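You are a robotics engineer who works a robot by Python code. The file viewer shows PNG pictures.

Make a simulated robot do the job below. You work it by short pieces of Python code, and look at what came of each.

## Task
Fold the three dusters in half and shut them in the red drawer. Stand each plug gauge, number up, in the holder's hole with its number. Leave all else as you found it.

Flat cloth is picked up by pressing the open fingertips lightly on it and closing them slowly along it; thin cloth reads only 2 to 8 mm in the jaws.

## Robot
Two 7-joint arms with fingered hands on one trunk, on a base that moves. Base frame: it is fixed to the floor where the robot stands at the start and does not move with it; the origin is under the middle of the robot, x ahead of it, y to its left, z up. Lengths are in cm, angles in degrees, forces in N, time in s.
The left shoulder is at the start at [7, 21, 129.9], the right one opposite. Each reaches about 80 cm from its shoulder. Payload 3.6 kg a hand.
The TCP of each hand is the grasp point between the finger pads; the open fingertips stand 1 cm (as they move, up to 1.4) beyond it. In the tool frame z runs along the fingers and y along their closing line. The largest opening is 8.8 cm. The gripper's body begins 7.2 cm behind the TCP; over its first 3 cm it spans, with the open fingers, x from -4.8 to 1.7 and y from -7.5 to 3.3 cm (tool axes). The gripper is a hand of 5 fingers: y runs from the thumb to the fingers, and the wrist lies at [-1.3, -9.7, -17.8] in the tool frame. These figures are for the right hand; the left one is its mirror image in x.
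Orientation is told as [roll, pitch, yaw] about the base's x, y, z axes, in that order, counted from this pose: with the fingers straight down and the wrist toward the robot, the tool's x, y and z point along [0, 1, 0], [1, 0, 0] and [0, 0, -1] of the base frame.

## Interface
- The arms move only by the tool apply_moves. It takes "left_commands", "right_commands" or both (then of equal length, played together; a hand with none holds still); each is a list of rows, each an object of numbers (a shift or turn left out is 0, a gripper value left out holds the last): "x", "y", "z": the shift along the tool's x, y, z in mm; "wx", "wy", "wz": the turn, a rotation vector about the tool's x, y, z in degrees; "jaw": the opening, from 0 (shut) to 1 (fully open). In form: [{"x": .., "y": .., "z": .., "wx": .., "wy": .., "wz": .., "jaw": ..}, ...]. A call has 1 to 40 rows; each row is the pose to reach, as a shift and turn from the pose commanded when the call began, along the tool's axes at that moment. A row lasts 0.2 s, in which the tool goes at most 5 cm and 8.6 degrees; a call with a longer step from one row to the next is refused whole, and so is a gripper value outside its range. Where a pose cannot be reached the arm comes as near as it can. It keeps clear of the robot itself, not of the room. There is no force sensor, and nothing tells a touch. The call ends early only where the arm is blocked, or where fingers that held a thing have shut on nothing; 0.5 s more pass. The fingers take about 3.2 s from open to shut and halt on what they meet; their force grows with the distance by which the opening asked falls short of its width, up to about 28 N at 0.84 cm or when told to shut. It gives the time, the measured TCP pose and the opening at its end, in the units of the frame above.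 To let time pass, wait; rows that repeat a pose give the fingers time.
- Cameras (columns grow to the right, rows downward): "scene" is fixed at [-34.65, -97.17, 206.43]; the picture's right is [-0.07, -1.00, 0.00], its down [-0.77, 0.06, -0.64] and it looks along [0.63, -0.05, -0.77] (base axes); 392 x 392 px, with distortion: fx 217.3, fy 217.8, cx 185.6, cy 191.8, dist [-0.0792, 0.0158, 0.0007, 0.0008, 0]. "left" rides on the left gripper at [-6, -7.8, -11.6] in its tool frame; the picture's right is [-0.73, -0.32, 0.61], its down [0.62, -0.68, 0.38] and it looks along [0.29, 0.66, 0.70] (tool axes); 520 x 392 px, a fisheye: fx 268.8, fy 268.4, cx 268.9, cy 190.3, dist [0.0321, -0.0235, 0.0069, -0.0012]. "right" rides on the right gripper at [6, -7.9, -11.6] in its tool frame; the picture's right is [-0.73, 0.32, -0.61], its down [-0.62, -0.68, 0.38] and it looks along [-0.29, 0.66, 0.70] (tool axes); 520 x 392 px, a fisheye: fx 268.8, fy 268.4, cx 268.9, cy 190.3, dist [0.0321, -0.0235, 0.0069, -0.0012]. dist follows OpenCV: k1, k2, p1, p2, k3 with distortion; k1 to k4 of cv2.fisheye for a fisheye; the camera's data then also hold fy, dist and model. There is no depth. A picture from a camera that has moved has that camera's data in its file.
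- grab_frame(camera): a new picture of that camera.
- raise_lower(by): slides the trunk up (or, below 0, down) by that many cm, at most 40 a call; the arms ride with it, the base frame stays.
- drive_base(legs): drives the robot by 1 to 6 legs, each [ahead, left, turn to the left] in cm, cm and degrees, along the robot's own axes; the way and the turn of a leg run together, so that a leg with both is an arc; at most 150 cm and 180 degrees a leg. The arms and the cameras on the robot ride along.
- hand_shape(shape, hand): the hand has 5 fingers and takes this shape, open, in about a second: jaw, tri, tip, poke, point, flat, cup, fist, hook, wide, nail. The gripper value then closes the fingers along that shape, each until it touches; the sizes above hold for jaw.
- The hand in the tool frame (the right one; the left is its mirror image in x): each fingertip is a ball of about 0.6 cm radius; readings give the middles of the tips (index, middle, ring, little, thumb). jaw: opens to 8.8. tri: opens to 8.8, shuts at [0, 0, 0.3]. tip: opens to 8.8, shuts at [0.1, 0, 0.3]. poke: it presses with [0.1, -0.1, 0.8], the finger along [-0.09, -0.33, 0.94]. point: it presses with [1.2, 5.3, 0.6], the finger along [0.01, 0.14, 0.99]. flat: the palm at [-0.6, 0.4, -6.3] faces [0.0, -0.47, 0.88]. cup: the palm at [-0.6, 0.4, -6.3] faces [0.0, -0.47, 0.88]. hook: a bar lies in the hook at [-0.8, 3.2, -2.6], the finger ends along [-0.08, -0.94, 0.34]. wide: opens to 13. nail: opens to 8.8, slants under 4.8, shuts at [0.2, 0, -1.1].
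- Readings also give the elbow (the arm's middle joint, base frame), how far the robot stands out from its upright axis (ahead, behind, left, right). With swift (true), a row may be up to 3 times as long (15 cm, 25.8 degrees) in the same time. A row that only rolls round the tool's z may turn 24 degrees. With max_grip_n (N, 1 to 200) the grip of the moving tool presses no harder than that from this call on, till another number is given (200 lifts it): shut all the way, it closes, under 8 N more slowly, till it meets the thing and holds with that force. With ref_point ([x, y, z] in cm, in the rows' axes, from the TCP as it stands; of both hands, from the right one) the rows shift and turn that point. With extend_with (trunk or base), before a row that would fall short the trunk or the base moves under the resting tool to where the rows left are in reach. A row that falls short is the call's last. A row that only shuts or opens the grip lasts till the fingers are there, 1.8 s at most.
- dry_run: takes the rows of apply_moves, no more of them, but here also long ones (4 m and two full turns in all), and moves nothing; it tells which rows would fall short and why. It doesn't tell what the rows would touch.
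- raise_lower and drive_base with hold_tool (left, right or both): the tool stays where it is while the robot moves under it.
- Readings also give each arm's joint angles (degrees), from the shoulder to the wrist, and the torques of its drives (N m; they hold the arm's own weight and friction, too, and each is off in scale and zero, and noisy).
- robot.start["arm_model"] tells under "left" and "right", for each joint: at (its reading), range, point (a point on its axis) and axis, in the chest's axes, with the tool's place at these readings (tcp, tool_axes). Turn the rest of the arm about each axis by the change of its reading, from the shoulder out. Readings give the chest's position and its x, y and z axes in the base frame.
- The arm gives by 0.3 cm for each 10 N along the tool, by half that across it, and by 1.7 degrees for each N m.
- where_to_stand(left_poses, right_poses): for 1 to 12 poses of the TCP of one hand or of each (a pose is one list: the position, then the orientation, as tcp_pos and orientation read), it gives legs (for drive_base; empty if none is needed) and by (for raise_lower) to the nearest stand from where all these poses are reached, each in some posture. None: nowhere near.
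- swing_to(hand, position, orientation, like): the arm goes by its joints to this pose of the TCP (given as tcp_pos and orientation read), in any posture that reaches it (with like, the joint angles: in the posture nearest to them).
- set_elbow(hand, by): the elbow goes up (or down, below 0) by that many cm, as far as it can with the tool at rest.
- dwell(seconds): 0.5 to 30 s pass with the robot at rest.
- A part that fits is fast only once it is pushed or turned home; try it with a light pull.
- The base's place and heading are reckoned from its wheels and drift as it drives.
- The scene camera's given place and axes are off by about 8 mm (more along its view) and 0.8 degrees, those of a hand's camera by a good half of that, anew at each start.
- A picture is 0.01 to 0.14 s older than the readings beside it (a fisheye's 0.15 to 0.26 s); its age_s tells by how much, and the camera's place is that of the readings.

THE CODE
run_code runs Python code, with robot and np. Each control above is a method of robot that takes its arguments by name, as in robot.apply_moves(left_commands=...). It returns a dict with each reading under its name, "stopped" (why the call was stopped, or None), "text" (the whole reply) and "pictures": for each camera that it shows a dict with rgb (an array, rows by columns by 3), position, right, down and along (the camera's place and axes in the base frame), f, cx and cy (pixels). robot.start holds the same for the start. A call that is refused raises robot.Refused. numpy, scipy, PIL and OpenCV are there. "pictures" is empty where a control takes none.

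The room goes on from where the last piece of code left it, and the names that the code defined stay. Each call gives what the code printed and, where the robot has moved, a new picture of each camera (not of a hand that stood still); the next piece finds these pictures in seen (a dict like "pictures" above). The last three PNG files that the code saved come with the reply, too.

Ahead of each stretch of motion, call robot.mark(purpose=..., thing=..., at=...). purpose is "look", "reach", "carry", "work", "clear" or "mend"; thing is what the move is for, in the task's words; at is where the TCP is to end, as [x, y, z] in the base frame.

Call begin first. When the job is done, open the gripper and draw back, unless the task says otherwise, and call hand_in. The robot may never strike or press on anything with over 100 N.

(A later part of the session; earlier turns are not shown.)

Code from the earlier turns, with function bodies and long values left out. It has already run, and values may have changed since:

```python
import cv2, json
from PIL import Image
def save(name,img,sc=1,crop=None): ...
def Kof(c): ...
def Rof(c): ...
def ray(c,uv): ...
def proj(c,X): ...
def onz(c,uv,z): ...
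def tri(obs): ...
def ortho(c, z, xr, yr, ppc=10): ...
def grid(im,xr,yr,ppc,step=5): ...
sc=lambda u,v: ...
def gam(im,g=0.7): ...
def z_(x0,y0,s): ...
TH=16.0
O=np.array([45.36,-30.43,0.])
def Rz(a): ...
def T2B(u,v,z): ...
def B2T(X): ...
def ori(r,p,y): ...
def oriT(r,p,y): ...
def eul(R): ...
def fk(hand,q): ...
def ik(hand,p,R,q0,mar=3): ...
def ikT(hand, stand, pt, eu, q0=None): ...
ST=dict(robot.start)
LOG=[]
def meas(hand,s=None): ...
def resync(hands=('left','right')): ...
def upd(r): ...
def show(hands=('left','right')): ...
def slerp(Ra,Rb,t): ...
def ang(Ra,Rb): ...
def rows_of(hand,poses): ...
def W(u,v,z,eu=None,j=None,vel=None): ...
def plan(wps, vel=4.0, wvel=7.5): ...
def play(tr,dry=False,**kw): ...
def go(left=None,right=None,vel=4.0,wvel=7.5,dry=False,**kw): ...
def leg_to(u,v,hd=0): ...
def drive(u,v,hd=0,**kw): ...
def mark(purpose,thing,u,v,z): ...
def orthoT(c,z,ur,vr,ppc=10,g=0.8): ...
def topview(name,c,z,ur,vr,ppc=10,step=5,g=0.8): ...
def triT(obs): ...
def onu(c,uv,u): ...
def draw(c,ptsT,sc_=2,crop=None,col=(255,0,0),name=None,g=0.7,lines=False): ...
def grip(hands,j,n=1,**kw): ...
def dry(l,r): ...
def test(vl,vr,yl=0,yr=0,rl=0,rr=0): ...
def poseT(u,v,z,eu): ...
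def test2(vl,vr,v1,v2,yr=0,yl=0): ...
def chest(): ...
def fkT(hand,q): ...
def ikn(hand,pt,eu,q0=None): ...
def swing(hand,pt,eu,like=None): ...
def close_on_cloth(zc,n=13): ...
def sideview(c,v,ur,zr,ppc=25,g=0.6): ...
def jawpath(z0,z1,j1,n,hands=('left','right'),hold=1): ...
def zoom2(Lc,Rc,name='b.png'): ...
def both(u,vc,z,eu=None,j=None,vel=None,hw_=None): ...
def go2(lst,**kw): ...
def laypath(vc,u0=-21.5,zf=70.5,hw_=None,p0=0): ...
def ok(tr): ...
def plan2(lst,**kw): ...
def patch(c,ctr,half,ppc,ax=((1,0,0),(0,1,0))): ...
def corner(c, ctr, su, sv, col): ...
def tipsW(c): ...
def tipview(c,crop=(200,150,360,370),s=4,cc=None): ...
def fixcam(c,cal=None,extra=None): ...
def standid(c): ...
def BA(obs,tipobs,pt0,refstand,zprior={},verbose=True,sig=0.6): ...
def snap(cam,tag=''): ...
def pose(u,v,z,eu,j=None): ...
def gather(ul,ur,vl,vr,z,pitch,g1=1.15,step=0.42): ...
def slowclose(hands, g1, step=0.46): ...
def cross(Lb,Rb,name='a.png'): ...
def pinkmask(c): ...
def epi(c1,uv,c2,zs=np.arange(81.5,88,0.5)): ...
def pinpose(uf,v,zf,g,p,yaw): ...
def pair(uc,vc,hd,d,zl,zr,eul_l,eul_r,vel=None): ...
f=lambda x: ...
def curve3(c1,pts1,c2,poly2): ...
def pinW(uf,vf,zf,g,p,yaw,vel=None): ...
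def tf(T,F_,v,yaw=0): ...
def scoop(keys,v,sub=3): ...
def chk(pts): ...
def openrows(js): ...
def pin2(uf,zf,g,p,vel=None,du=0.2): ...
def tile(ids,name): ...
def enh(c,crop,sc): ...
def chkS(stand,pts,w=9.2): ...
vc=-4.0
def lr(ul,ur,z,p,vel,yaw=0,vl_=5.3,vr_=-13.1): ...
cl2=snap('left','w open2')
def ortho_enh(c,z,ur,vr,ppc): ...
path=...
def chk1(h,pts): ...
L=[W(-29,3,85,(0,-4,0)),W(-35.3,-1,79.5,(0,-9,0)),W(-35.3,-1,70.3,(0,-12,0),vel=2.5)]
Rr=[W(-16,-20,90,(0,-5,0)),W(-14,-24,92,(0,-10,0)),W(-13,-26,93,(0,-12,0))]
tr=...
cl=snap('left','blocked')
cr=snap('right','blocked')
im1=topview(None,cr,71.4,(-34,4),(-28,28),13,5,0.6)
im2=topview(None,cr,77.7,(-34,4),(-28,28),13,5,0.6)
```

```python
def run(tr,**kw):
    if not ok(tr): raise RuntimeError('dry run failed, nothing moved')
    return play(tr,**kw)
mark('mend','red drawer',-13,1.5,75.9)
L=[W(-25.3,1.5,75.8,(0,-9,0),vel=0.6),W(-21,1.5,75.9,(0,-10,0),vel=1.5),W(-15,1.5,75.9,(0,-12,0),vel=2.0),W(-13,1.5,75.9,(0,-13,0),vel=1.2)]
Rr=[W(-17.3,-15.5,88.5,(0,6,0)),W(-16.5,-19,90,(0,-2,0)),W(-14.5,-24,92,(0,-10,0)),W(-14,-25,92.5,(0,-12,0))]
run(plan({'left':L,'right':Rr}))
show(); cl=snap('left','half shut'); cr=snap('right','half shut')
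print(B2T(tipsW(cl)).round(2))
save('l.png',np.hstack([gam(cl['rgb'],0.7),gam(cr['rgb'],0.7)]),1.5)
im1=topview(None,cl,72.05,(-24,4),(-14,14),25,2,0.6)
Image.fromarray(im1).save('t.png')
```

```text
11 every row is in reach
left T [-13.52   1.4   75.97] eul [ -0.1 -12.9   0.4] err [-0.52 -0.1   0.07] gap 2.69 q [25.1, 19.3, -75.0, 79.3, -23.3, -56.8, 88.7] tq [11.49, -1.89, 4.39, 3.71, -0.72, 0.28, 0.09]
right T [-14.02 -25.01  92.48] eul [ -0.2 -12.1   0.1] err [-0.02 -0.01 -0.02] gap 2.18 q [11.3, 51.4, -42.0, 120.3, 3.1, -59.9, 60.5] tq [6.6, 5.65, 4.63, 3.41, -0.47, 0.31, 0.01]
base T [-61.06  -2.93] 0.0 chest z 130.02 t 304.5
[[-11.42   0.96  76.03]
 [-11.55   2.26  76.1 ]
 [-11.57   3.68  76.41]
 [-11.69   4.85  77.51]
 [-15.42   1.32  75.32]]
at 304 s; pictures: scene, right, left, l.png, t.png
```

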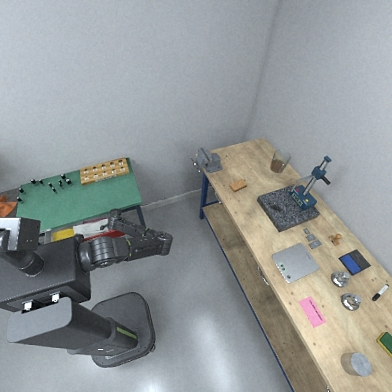

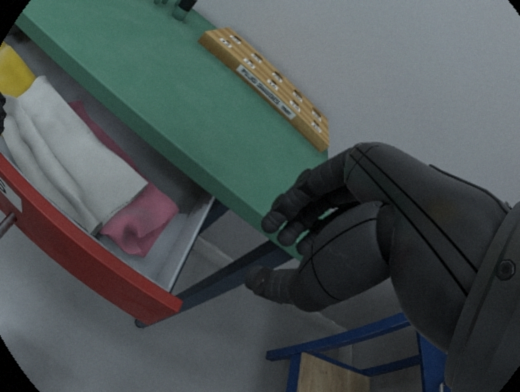

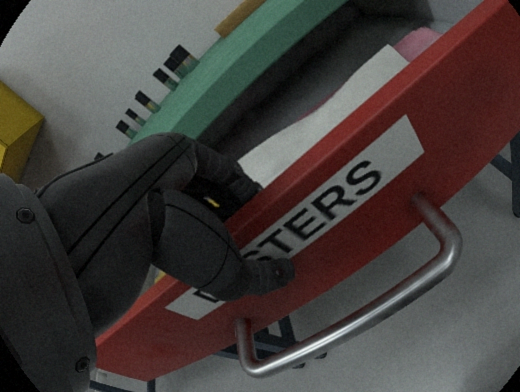

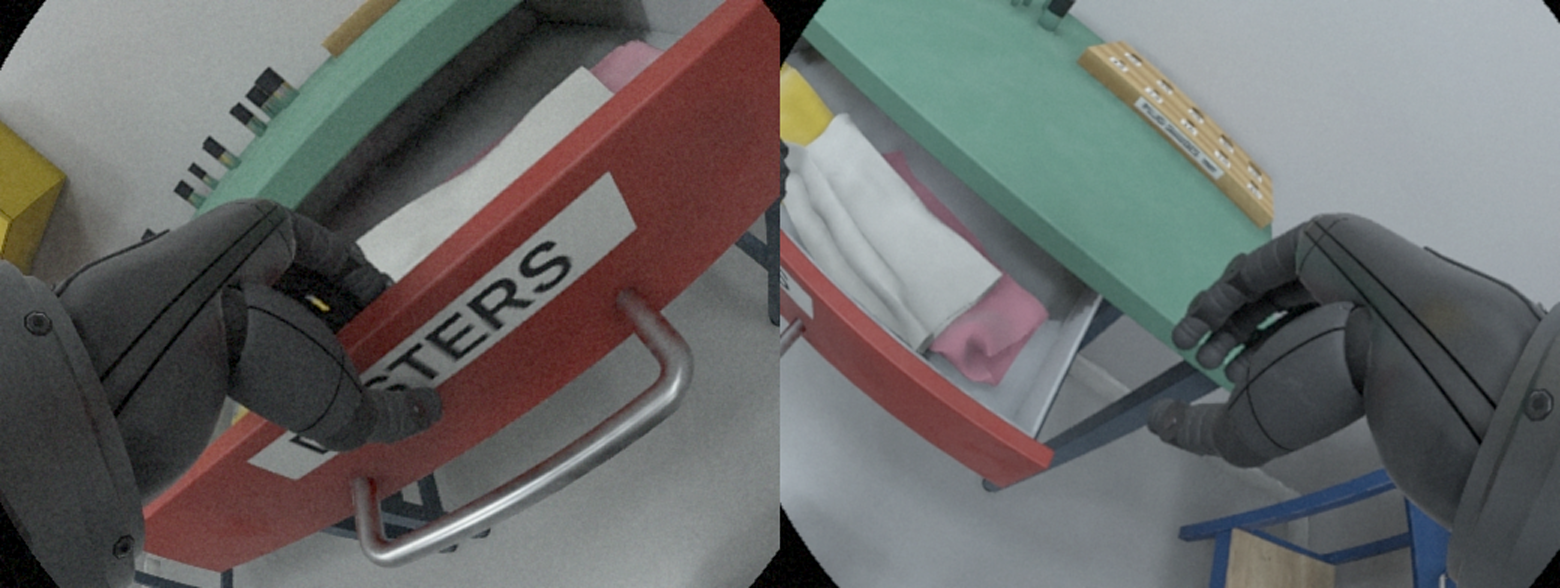

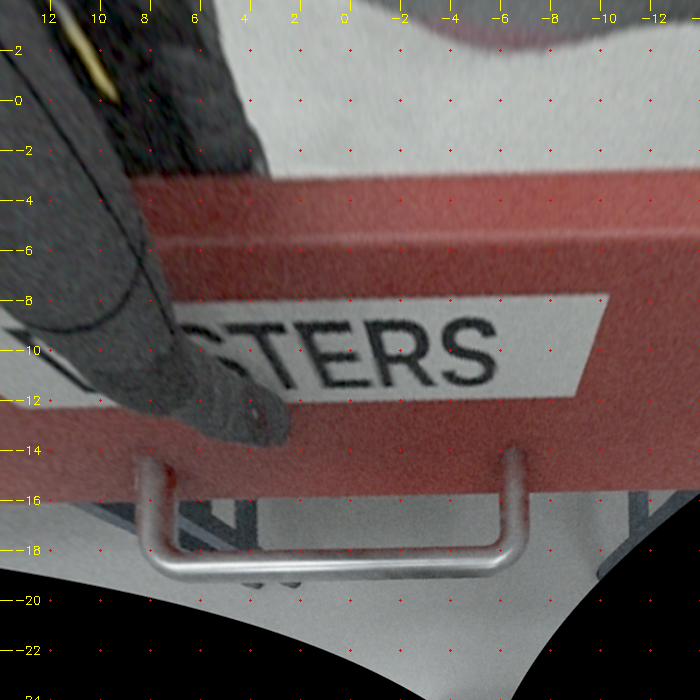

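```python
mark('work','red drawer',-7,-0.5,70.3)
L=[W(-13.9,1.5,76.5,(0,-13,0),vel=0.8),W(-14.3,1.4,80.8,(0,-13,0),vel=1.8),W(-21.5,0,80.6,(0,-14,0),vel=2.6),W(-23.3,-0.5,77,(0,-15,0),vel=2.4),W(-23.3,-0.5,70.4,(0,-16,0),vel=2.0),W(-21,-0.5,70.3,(0,-17,0),vel=0.8),W(-10,-0.5,70.3,(0,-20,0),vel=1.8),W(-7,-0.5,70.3,(0,-20,0),vel=1.0)]
run(plan({'left':L}))
show(); cl=snap('left','nearly shut'); cr=snap('right','nearly shut')
print(B2T(tipsW(cl)).round(2))
save('l.png',np.hstack([gam(cl['rgb'],0.7),gam(cr['rgb'],0.7)]),1.5)
im1=topview(None,cl,72.05,(-14,8),(-14,14),25,2,0.6); im2=topview(None,cr,77.7,(-14,8),(-32,-4),25,2,0.6)
Image.fromarray(np.hstack([im1,im2])).save('t.png')
```

```text
25 every row is in reach
left T [-7.53 -0.56 70.37] eul [ -0.1 -20.    0.1] err [-0.53 -0.06  0.07] gap 2.78 q [29.6, 1.1, -76.6, 38.7, -44.1, -39.7, 112.0] tq [14.18, -2.65, 3.08, 2.7, -0.59, -0.46, -0.04]
right T [-14.02 -25.07  92.51] eul [ -0.2 -12.1   0.1] err [-0.02 -0.07  0.01] gap 2.18 q [11.3, 51.5, -41.9, 120.5, 3.2, -60.0, 60.5] tq [5.93, 6.6, 4.54, 3.5, -0.43, 0.39, 0.0]
base T [-61.06  -2.93] 0.0 chest z 129.96 t 310.1
[[-5.46 -1.   70.69]
 [-5.56  0.31 70.82]
 [-5.64  1.72 71.04]
 [-5.88  2.89 72.12]
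 [-9.35 -0.6  69.47]]
at 310 s; pictures: scene, left, l.png, t.png
```

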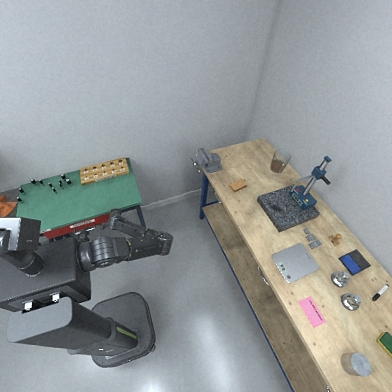

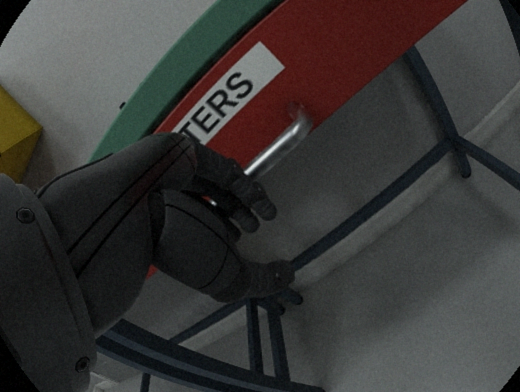

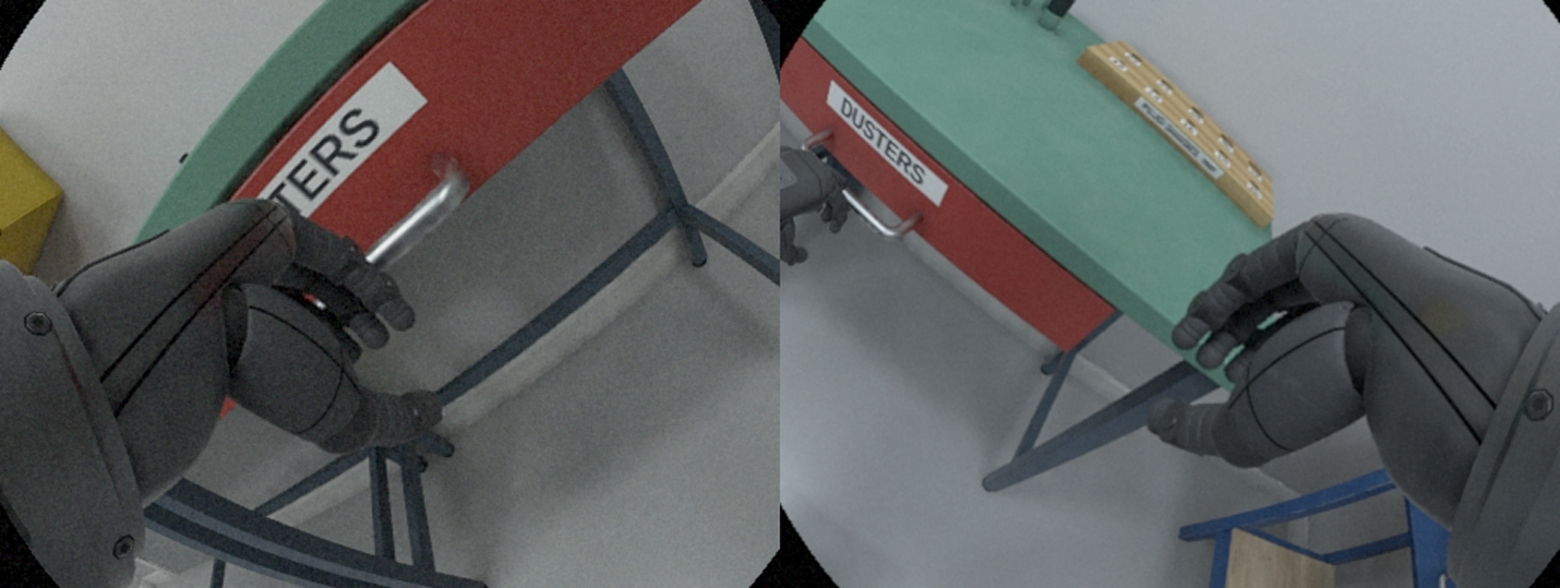

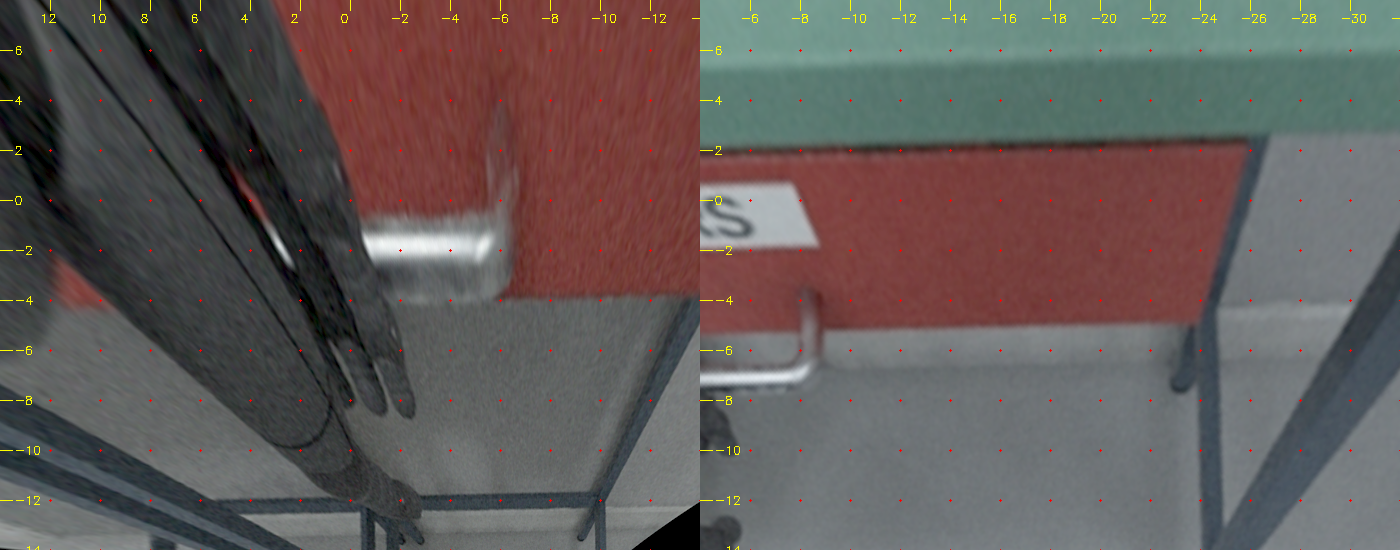

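```python
def frontview(c,u,vr,zr,ppc=25,g=0.6):
    vs=vr[1]-np.arange(int((vr[1]-vr[0])*ppc))/ppc; zs=zr[1]-np.arange(int((zr[1]-zr[0])*ppc))/ppc
    V,Z=np.meshgrid(vs,zs); X=np.stack([u-0.02*V.ravel(),V.ravel(),Z.ravel()],1)@Rz(TH).T+O
    uv=proj(c,X).astype(np.float32)
    im=gam(cv2.remap(c['rgb'],uv[:,0].reshape(V.shape),uv[:,1].reshape(V.shape),cv2.INTER_CUBIC),g)
    for v in range(int(vr[0]),int(vr[1])+1,2):
        for z in range(int(zr[0]),int(zr[1])+1): cv2.circle(im,(int((vr[1]-v)*ppc),int((zr[1]-z)*ppc)),1,(0,255,255),-1)
        cv2.putText(im,str(v),(int((vr[1]-v)*ppc)-8,12),0,0.4,(255,255,0),1)
    for z in range(int(zr[0]),int(zr[1])+1,2): cv2.putText(im,str(z),(0,int((zr[1]-z)*ppc)+4),0,0.4,(255,255,0),1)
    return im
ims=[frontview(c,1.1,(-28,12),(66,84),18) for c in (fixcam(LOG[3]) if not LOG[3].get('fixed') else LOG[3],fixcam(LOG[4]) if not LOG[4].get('fixed') else LOG[4],cl,cr)]
Image.fromarray(np.vstack([np.hstack(ims[:2]),np.hstack(ims[2:])])).save('t.png')
```

```text
at 310 s; pictures: t.png
```

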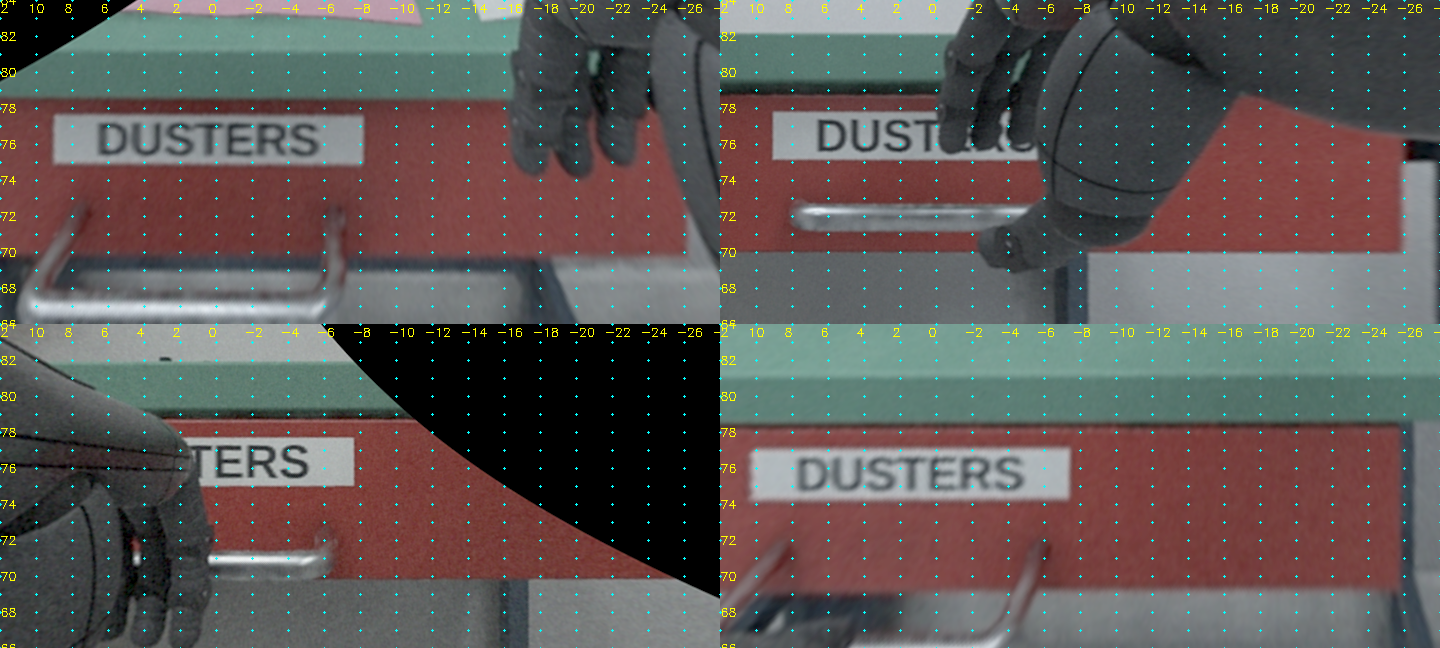

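```python
mark('work','red drawer',-5.9,-0.5,70.3)
run({'left':[pose(u,-0.5,70.3,(0,-20,0)) for u in (-6.6,-6.2,-5.9)]})
show(); cl=snap('left','shut'); cr=snap('right','shut')
ims=[frontview(c,1.1,(-28,12),(66,84),18) for c in (fixcam(LOG[3]),fixcam(LOG[4]),cl,cr)]
Image.fromarray(np.vstack([np.hstack(ims[:2]),np.hstack(ims[2:])])).save('t.png')
```

```text
3 every row is in reach
left T [-6.58 -0.5  70.47] eul [  0.2 -20.6   0.4] err [-0.68  0.    0.17] gap 2.66 q [31.1, -1.5, -76.7, 33.0, -45.9, -37.9, 114.7] tq [16.41, -2.99, 3.61, 2.27, -0.68, -0.39, -0.01]
right T [-14.11 -25.04  92.55] eul [ -0.2 -12.2   0.1] err [-0.11 -0.04  0.05] gap 2.18 q [11.5, 51.4, -41.9, 120.3, 3.3, -60.0, 60.4] tq [6.21, 6.46, 4.59, 3.61, -0.43, 0.31, 0.01]
base T [-61.07  -2.93] 0.0 chest z 129.96 t 311.6
at 312 s; pictures: scene, left, t.png
```

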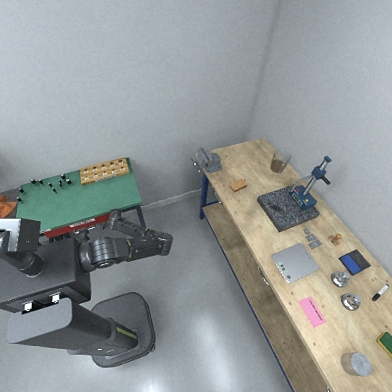

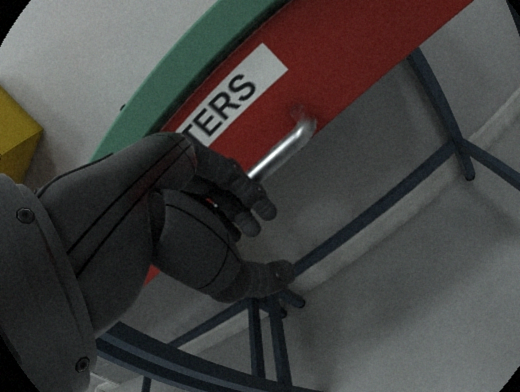

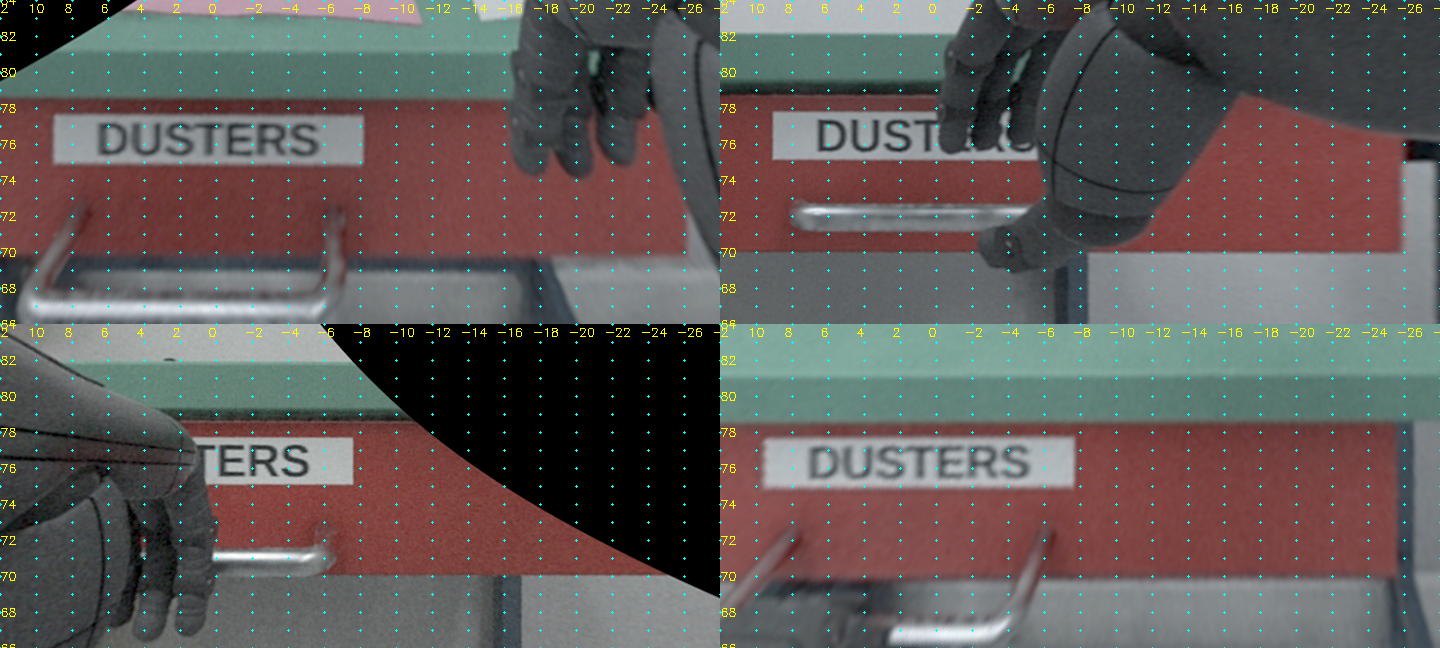

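```python
cr0=cr
run({'left':[pose(u,-0.5,70.3,(0,-20,0)) for u in (-5.7,-5.45)]})
show(); cr=snap('right','shut2')
ims=[frontview(c,1.1,(-12,12),(66,84),30) for c in (cr0,cr)]
Image.fromarray(np.hstack(ims)).save('t.png')
a,b=[cv2.cvtColor(frontview(c,1.1,(-9,11),(74,78),30),cv2.COLOR_RGB2GRAY).astype(np.float32) for c in (cr0,cr)]
print(np.array(cv2.phaseCorrelate(cv2.GaussianBlur(a,(0,0),3),cv2.GaussianBlur(b,(0,0),3))[0])/30)
```

```text
2 every row is in reach
left T [-6.48 -0.57 70.5 ] eul [  0.2 -20.8   0.5] err [-1.03 -0.07  0.2 ] gap 2.62 q [31.4, -2.4, -76.8, 31.0, -46.8, -37.4, 116.0] tq [21.84, -2.29, 4.1, 2.04, -1.26, -0.89, 0.04]
right T [-14.23 -25.06  92.61] eul [ -0.2 -12.3   0.1] err [-0.23 -0.06  0.11] gap 2.18 q [11.5, 51.4, -41.9, 120.3, 3.3, -60.0, 60.4] tq [6.41, 6.24, 4.45, 3.66, -0.43, 0.33, 0.02]
base T [-61.07  -2.93] 0.0 chest z 129.96 t 312.7
[-0. -0.]
at 313 s; pictures: scene, t.png
```

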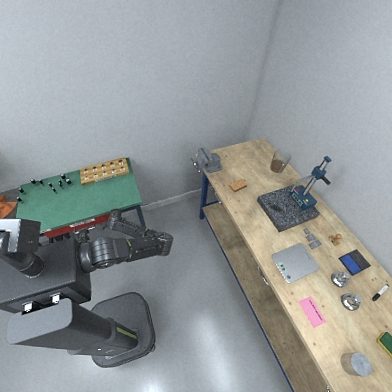

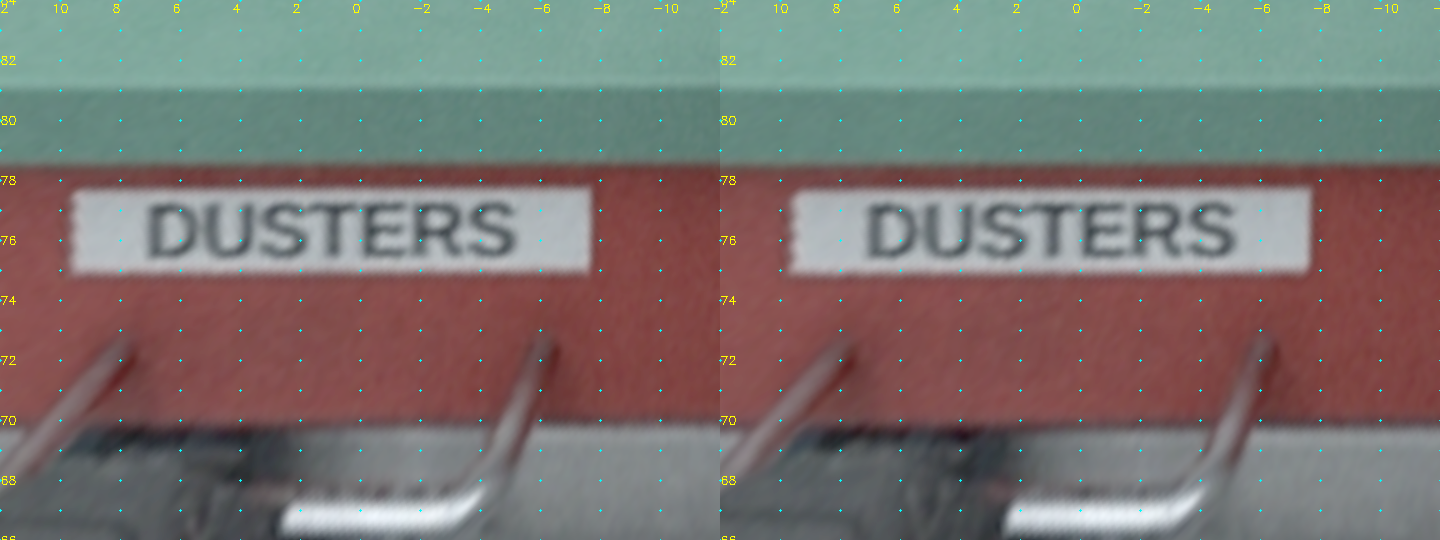

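```python
def C(i): return fixcam(LOG[i])
def vis(ptT,ids=None):
    out=[]
    for i,c in enumerate(LOG):
        if c['cam']=='scene': continue
        c=C(i); X=T2B(*ptT); d=X-c['position']; 
        if d@c['along']<5: continue
        q=proj(c,[X])[0]
        if 20<q[0]<500 and 20<q[1]<372: out.append((round(float(np.linalg.norm(d)),1),i,c['cam'],B2T(c['position']).round(0).tolist(),q.round(0).tolist()))
    return sorted(out)
for o in vis((36,16,88))[:25]: print(o)
print()
for o in vis((38,-22,86))[:20]: print(o)
```

```text
(30.2, 54, 'left', [9.0, 4.0, 95.0], [135.0, 103.0])
(30.6, 56, 'left', [9.0, 4.0, 94.0], [141.0, 106.0])
(30.6, 63, 'left', [9.0, 4.0, 94.0], [142.0, 107.0])
(30.8, 18, 'right', [7.0, 26.0, 94.0], [380.0, 91.0])
(30.8, 58, 'left', [8.0, 4.0, 94.0], [142.0, 106.0])
(31.0, 16, 'right', [7.0, 26.0, 94.0], [381.0, 91.0])
(31.1, 66, 'left', [9.0, 4.0, 97.0], [158.0, 117.0])
(31.2, 26, 'right', [7.0, 26.0, 95.0], [382.0, 90.0])
(31.2, 28, 'right', [7.0, 26.0, 95.0], [381.0, 89.0])
(31.2, 30, 'right', [7.0, 26.0, 95.0], [381.0, 90.0])
(31.3, 62, 'left', [8.0, 4.0, 94.0], [143.0, 105.0])
(31.4, 60, 'left', [8.0, 4.0, 94.0], [143.0, 105.0])
(31.6, 50, 'left', [7.0, 4.0, 94.0], [143.0, 100.0])
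(31.6, 52, 'left', [7.0, 4.0, 94.0], [144.0, 100.0])
(31.7, 20, 'right', [8.0, 26.0, 98.0], [355.0, 111.0])
(31.8, 32, 'right', [7.0, 26.0, 97.0], [365.0, 101.0])
(32.3, 24, 'right', [6.0, 26.0, 94.0], [380.0, 87.0])
(32.5, 22, 'right', [6.0, 26.0, 95.0], [380.0, 86.0])
(33.5, 75, 'left', [9.0, -2.0, 94.0], [107.0, 145.0])
(34.7, 73, 'left', [7.0, -3.0, 94.0], [112.0, 143.0])
(36.7, 14, 'right', [5.0, 27.0, 104.0], [333.0, 125.0])
(37.0, 77, 'left', [2.0, 13.0, 102.0], [240.0, 74.0])
(39.0, 107, 'left', [-2.0, 12.0, 95.0], [201.0, 46.0])
(39.2, 108, 'right', [3.0, -3.0, 96.0], [331.0, 49.0])
(39.3, 110, 'right', [3.0, -3.0, 96.0], [331.0, 49.0])

(32.3, 80, 'right', [12.0, -8.0, 100.0], [381.0, 245.0])
(32.3, 82, 'right', [12.0, -8.0, 100.0], [381.0, 245.0])
(32.9, 88, 'right', [11.0, -8.0, 100.0], [380.0, 243.0])
(35.7, 53, 'right', [10.0, -2.0, 95.0], [423.0, 157.0])
(35.9, 55, 'right', [9.0, -2.0, 95.0], [417.0, 160.0])
(35.9, 61, 'right', [9.0, -2.0, 95.0], [416.0, 160.0])
(35.9, 64, 'right', [9.0, -2.0, 95.0], [416.0, 161.0])
(36.0, 57, 'right', [9.0, -2.0, 95.0], [416.0, 160.0])
(36.0, 59, 'right', [9.0, -2.0, 95.0], [416.0, 160.0])
(36.7, 65, 'right', [9.0, -2.0, 97.0], [402.0, 167.0])
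(37.3, 51, 'right', [8.0, -2.0, 94.0], [414.0, 155.0])
(37.4, 49, 'right', [8.0, -2.0, 94.0], [413.0, 155.0])
(40.5, 142, 'left', [-2.0, -24.0, 94.0], [203.0, 29.0])
(40.9, 72, 'right', [1.0, -11.0, 100.0], [345.0, 108.0])
(40.9, 140, 'left', [-2.0, -24.0, 94.0], [208.0, 34.0])
(41.0, 74, 'right', [1.0, -11.0, 100.0], [344.0, 108.0])
(41.3, 144, 'left', [-2.0, -24.0, 94.0], [203.0, 27.0])
(41.4, 108, 'right', [3.0, -3.0, 96.0], [451.0, 298.0])
(41.4, 110, 'right', [3.0, -3.0, 96.0], [451.0, 298.0])
(41.8, 148, 'left', [-3.0, -24.0, 94.0], [210.0, 35.0])
at 313 s; pictures: none, as the robot has not moved
```

```python
save('a.png',gam(C(14)['rgb'],0.7),4,(170,0,440,230)); save('b.png',gam(C(77)['rgb'],0.7),4,(70,0,340,230))
Image.fromarray(topview(None,C(80),86,(26,54),(-46,2),22,2,0.7)).save('c.png')
```

```text
at 313 s; pictures: a.png, b.png, c.png
```

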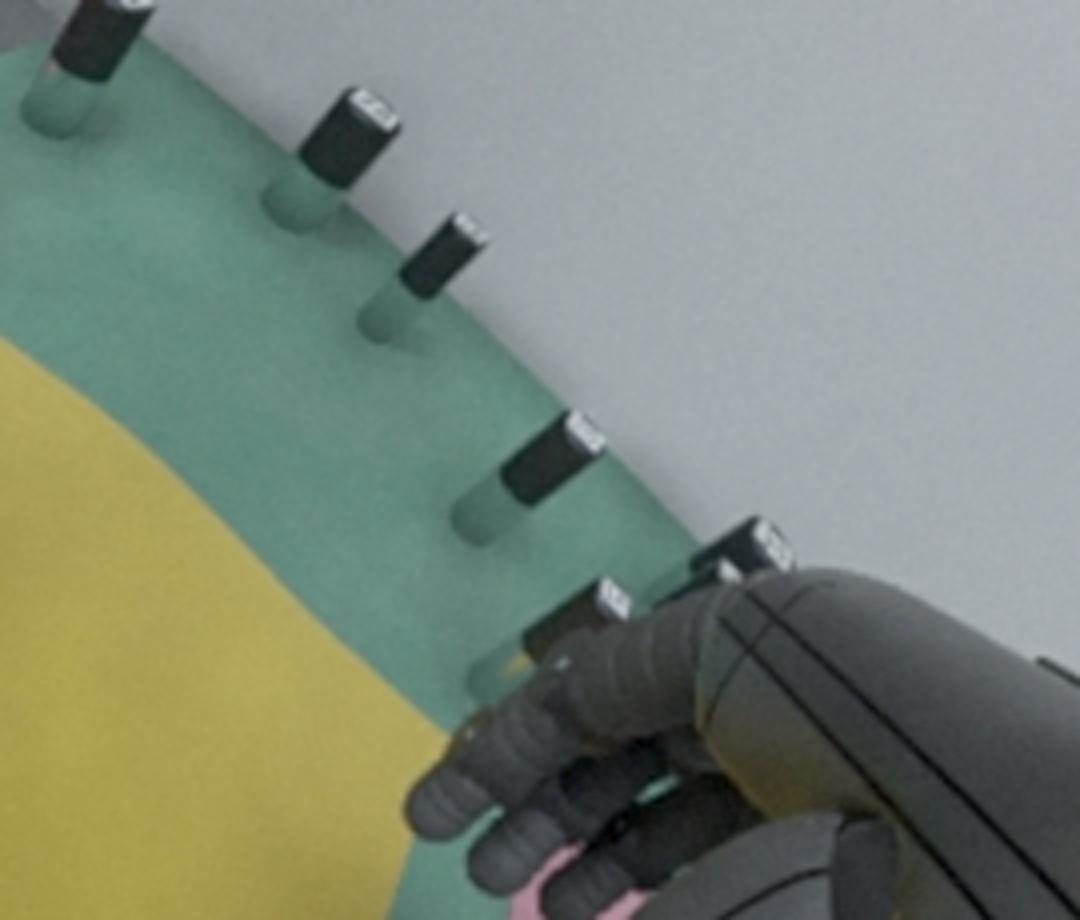

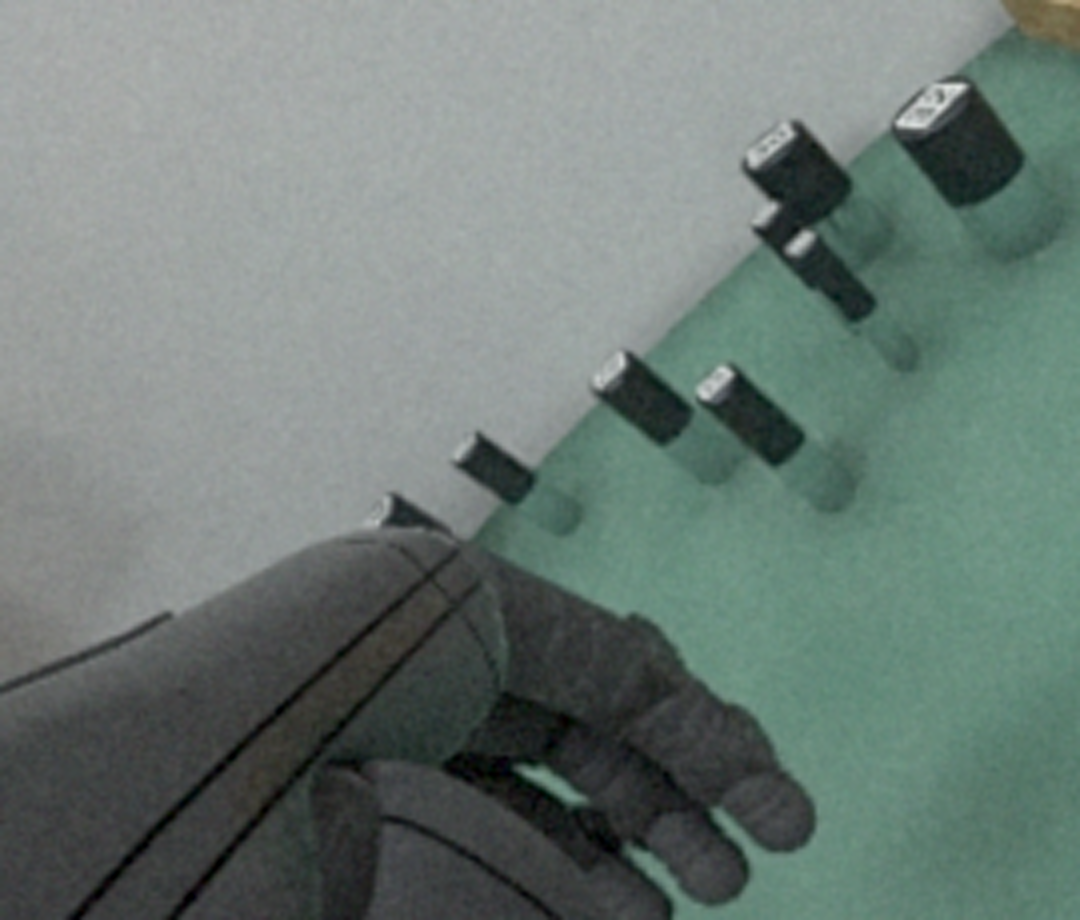

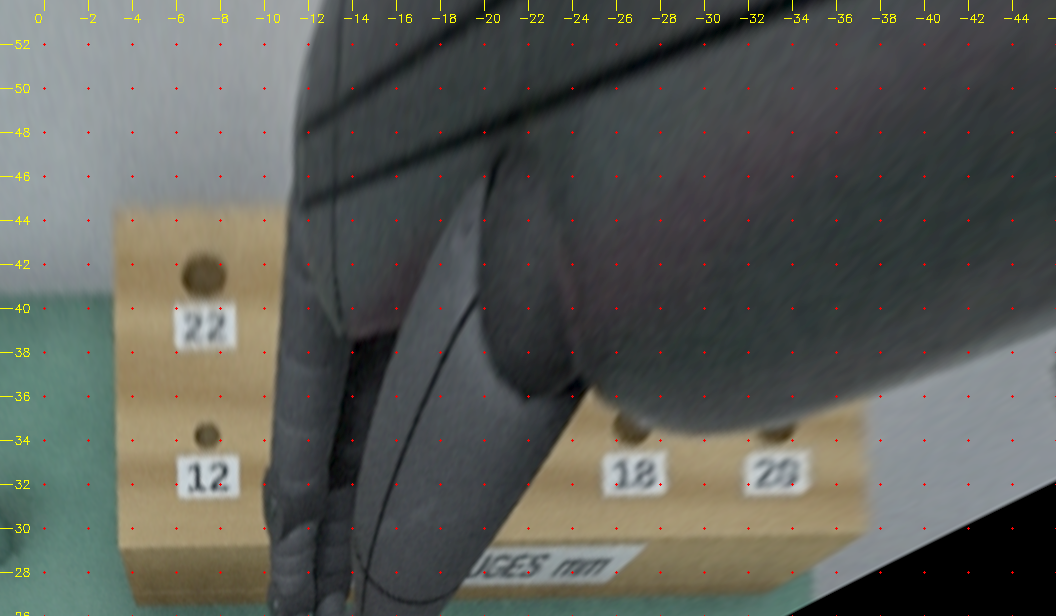

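```python
z14=z_(170,0,4); z77=z_(70,0,4)
pairs={'b':((375,108),(385,510)),'c':((470,228),(468,447)),'d':((587,432),(610,372)),'e':((615,597),(715,383)),'f':((775,543),(770,143)),'g':((728,572),(768,215))}
for k,(a,b) in pairs.items(): print(k,triT([(C(14),z14(*a)),(C(77),z77(*b))]))
cs=fixcam(snap('scene'))
save('s.png',gam(cs['rgb'],0.8),5,(0,130,220,260))
save('a.png',gam(C(13)['rgb'],0.7),2); 
print([ (i,LOG[i]['tag']) for i in range(140,len(LOG))])
```

```text
b (array([45.36, 32.57, 87.48]), array([-0.3,  0.3, -0.3, -0.4]))
c (array([41.75, 26.59, 87.85]), array([-0.6,  0.4, -0.5, -0.7]))
d (array([35.63, 19.38, 88.17]), array([-0.7,  0.5, -0.5, -0.7]))
e (array([29.62, 16.49, 88.1 ]), array([-0.6,  0.4, -0.4, -0.6]))
f (array([41.21,  9.97, 88.11]), array([-0.4,  0.2, -0.2, -0.3]))
g (array([36.85, 11.98, 87.8 ]), array([-0.5,  0.3, -0.3, -0.5]))
[(140, 'w touch'), (141, 'w touch'), (142, 'w half'), (143, 'w half'), (144, 'w 1.2'), (145, 'w 1.2'), (146, 'w re'), (147, 'w re'), (148, 'w re2'), (149, 'w re2'), (150, 'w re3'), (151, 'w re3'), (152, 'w lift'), (153, 'w lift'), (154, 'w hang'), (155, 'w hang'), (156, 'w driven'), (157, 'w driven'), (158, 'w half laid'), (159, 'w half laid'), (160, 'w folded'), (161, 'w folded'), (162, 'w flap'), (163, 'w flap'), (164, 'w open'), (165, 'w open'), (166, 'w open2'), (167, 'w open2'), (168, 'dusters'), (169, 'dusters'), (170, 'pre push'), (171, 'blocked'), (172, 'blocked'), (173, 'half shut'), (174, 'half shut'), (175, 'nearly shut'), (176, 'nearly shut'), (177, 'shut'), (178, 'shut'), (179, 'shut2'), (180, '')]
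at 313 s; pictures: s.png, a.png
```

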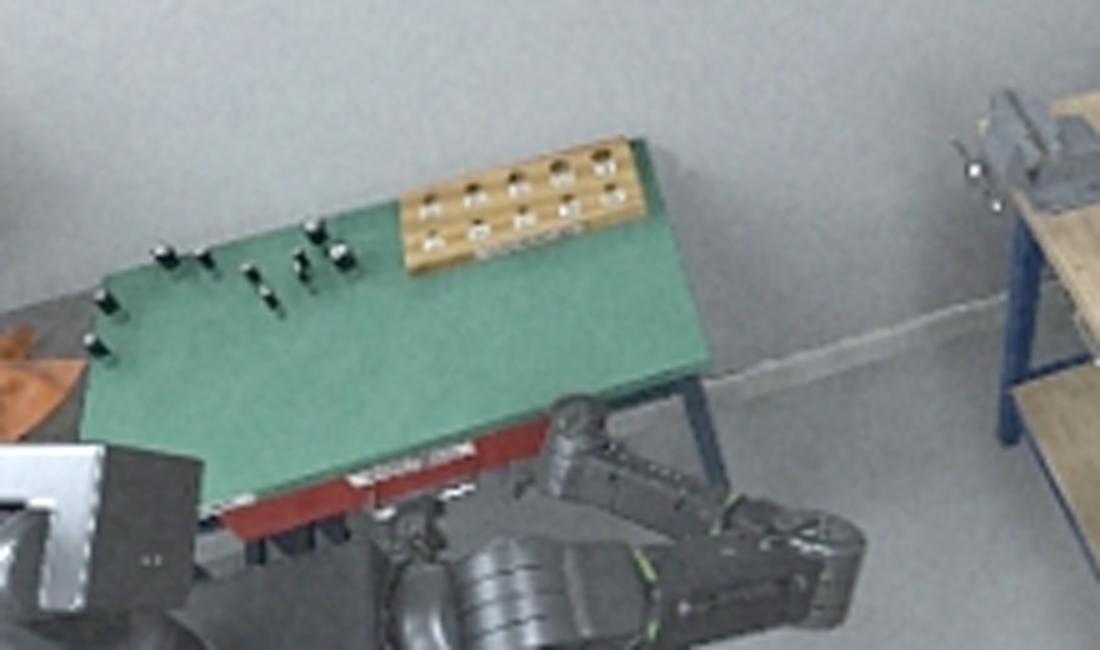

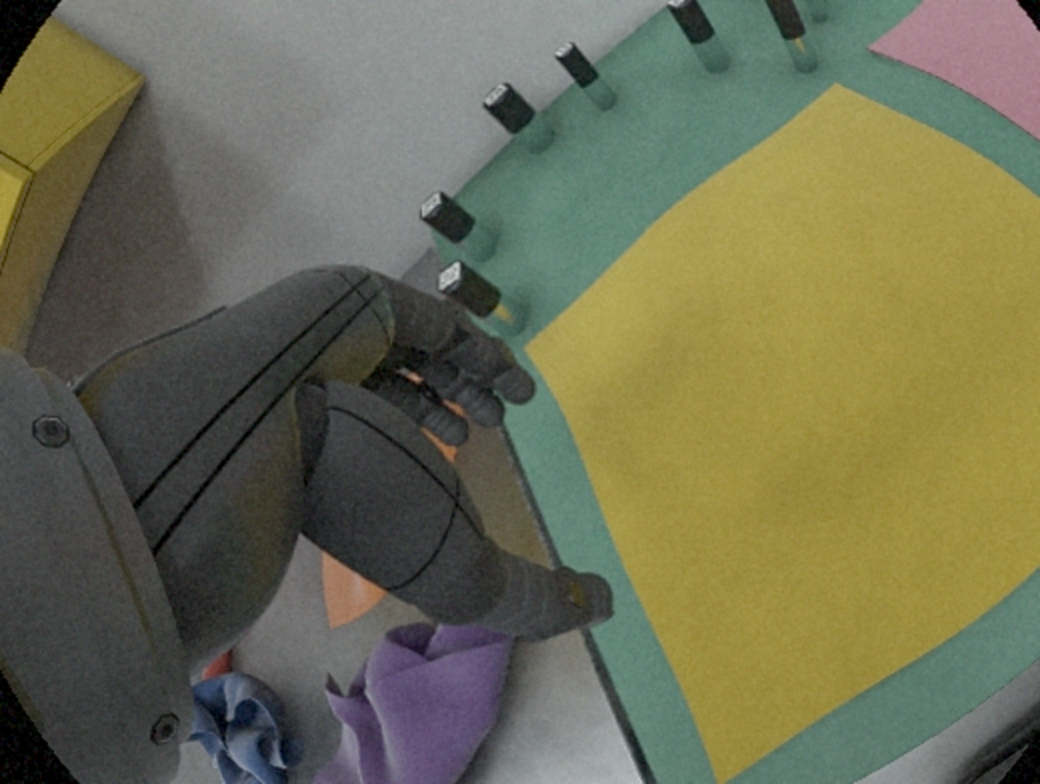

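```python
zs=z_(0,130,5)
print('floor line',B2T(onz(cs,[zs(730,408),zs(850,372),zs(990,325)],0)))
print('skirting top',B2T(onz(cs,[zs(720,382),zs(850,342),zs(990,297)],10)))
print('table',B2T(onz(cs,[zs(645,138),zs(105,275),zs(710,358),zs(300,223)],82)))
print('tops',B2T(onz(cs,[zs(90,339),zs(100,294),zs(160,251),zs(200,253),zs(247,268),zs(264,292),zs(298,254),zs(312,225),zs(338,251)],88)))
for z in (84.5,85,85.5): print(z,B2T(onz(cs,[zs(430,200),zs(474,191),zs(516,180),zs(559,168),zs(601,157)],z)).round(1)[:,:2].tolist())
save('a.png',gam(C(153)['rgb'],0.7),4,(110,0,330,150)); save('b.png',gam(C(152)['rgb'],0.7),4,(170,0,390,180))
print([ (i,C(i)['cam']) for i in (152,153)])
```

```text
floor line [[  48.84  -45.54    0.  ]
 [  49.37  -74.41    0.  ]
 [  51.43 -110.39    0.  ]]
skirting top [[  49.3   -44.84   10.  ]
 [  50.33  -75.29   10.  ]
 [  52.04 -110.16   10.  ]]
table [[ 50.01 -42.78  82.  ]
 [ 48.83  45.05  82.  ]
 [  0.54 -43.45  82.  ]
 [ 49.59  14.37  82.  ]]
tops [[29.17 41.4  88.  ]
 [37.98 41.1  88.  ]
 [44.11 32.91 88.  ]
 [41.42 26.68 88.  ]
 [35.56 19.34 88.  ]
 [29.62 16.6  88.  ]
 [35.81 11.8  88.  ]
 [41.44  9.8  88.  ]
 [34.3   5.84 88.  ]]
84.5 [[44.6, -7.3], [44.2, -14.3], [44.4, -21.1], [44.8, -28.1], [45.0, -35.1]]
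85 [[44.0, -7.4], [43.6, -14.4], [43.8, -21.1], [44.2, -28.2], [44.4, -35.1]]
85.5 [[43.4, -7.6], [43.0, -14.5], [43.2, -21.2], [43.6, -28.2], [43.8, -35.1]]
[(152, 'left'), (153, 'right')]
at 313 s; pictures: a.png, b.png
```

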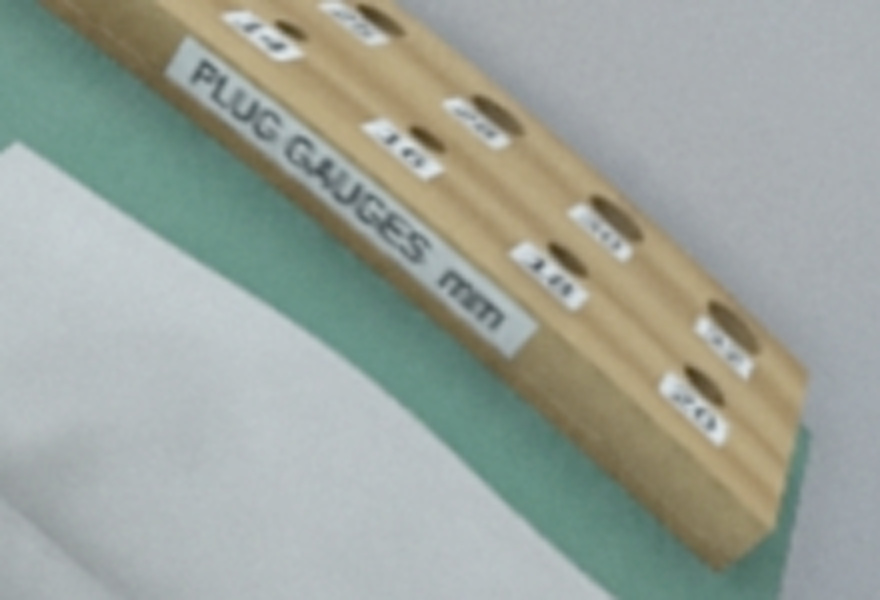

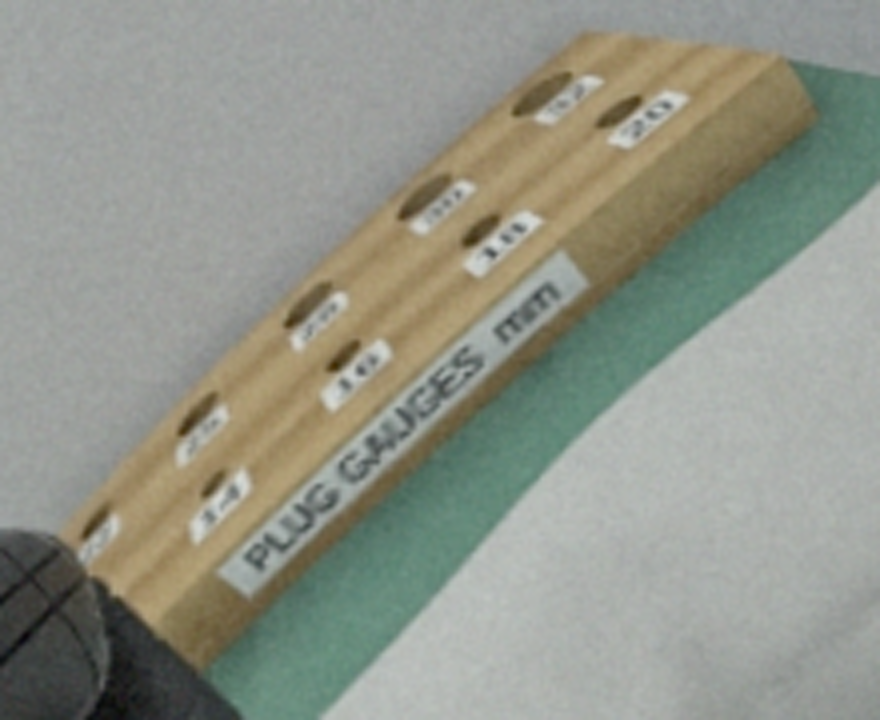

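```python
save('s.png',gam(cs['rgb'],0.6),5,(0,210,170,380))
save('a.png',gam(C(175)['rgb'],0.5),2); 
im=gam(C(134)['rgb'],0.55); save('b.png',im,2)
GA={32:(34.3,5.8),30:(41.3,9.9),20:(35.6,19.4),18:(29.6,16.5),28:(44.7,32.7),25:(38,41.1),22:(29.2,41.4),16:(41.7,26.6),14:(36.8,12),12:(33.5,11.8)}
HO={n:(36.7,-7.4-6.95*k) for k,n in enumerate((12,14,16,18,20))}; HO.update({n:(44.2,-7.4-6.95*k) for k,n in enumerate((22,25,28,30,32))})
def evalstand(st,yl=-25,yr=15,verbose=False):
    worst=999
    for h,ns in (('right',(32,30,20,18)),('left',(28,25,22,16,14,12))):
        for n in ns:
            for nm,(u,v) in (('pick',GA[n]),('put',HO[n])):
                yaw={'right':{'pick':yr,'put':-10},'left':{'pick':5,'put':yl}}[h][nm]
                q,e,a,el=ikT(h,st,(u,v,87),(0,0,yaw),np.array([40,15,-40,60,0,-50,40.]))
                if verbose: print(h,n,nm,q,e,a,el)
                worst=min(worst,q[3] if e<0.2 else -e)
    return worst
for st in [(-15,-3,0,120),(-13,-5,0,118),(-12,-6,0,118),(-14,-5,-8,118),(-12,-8,-5,116)]: print(st,evalstand(st))
```

```text
(-15, -3, 0, 120) 42.0
(-13, -5, 0, 118) 60.0
(-12, -6, 0, 118) -0.3
(-14, -5, -8, 118) -2.3
(-12, -8, -5, 116) -2.6
at 313 s; pictures: s.png, a.png, b.png
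```

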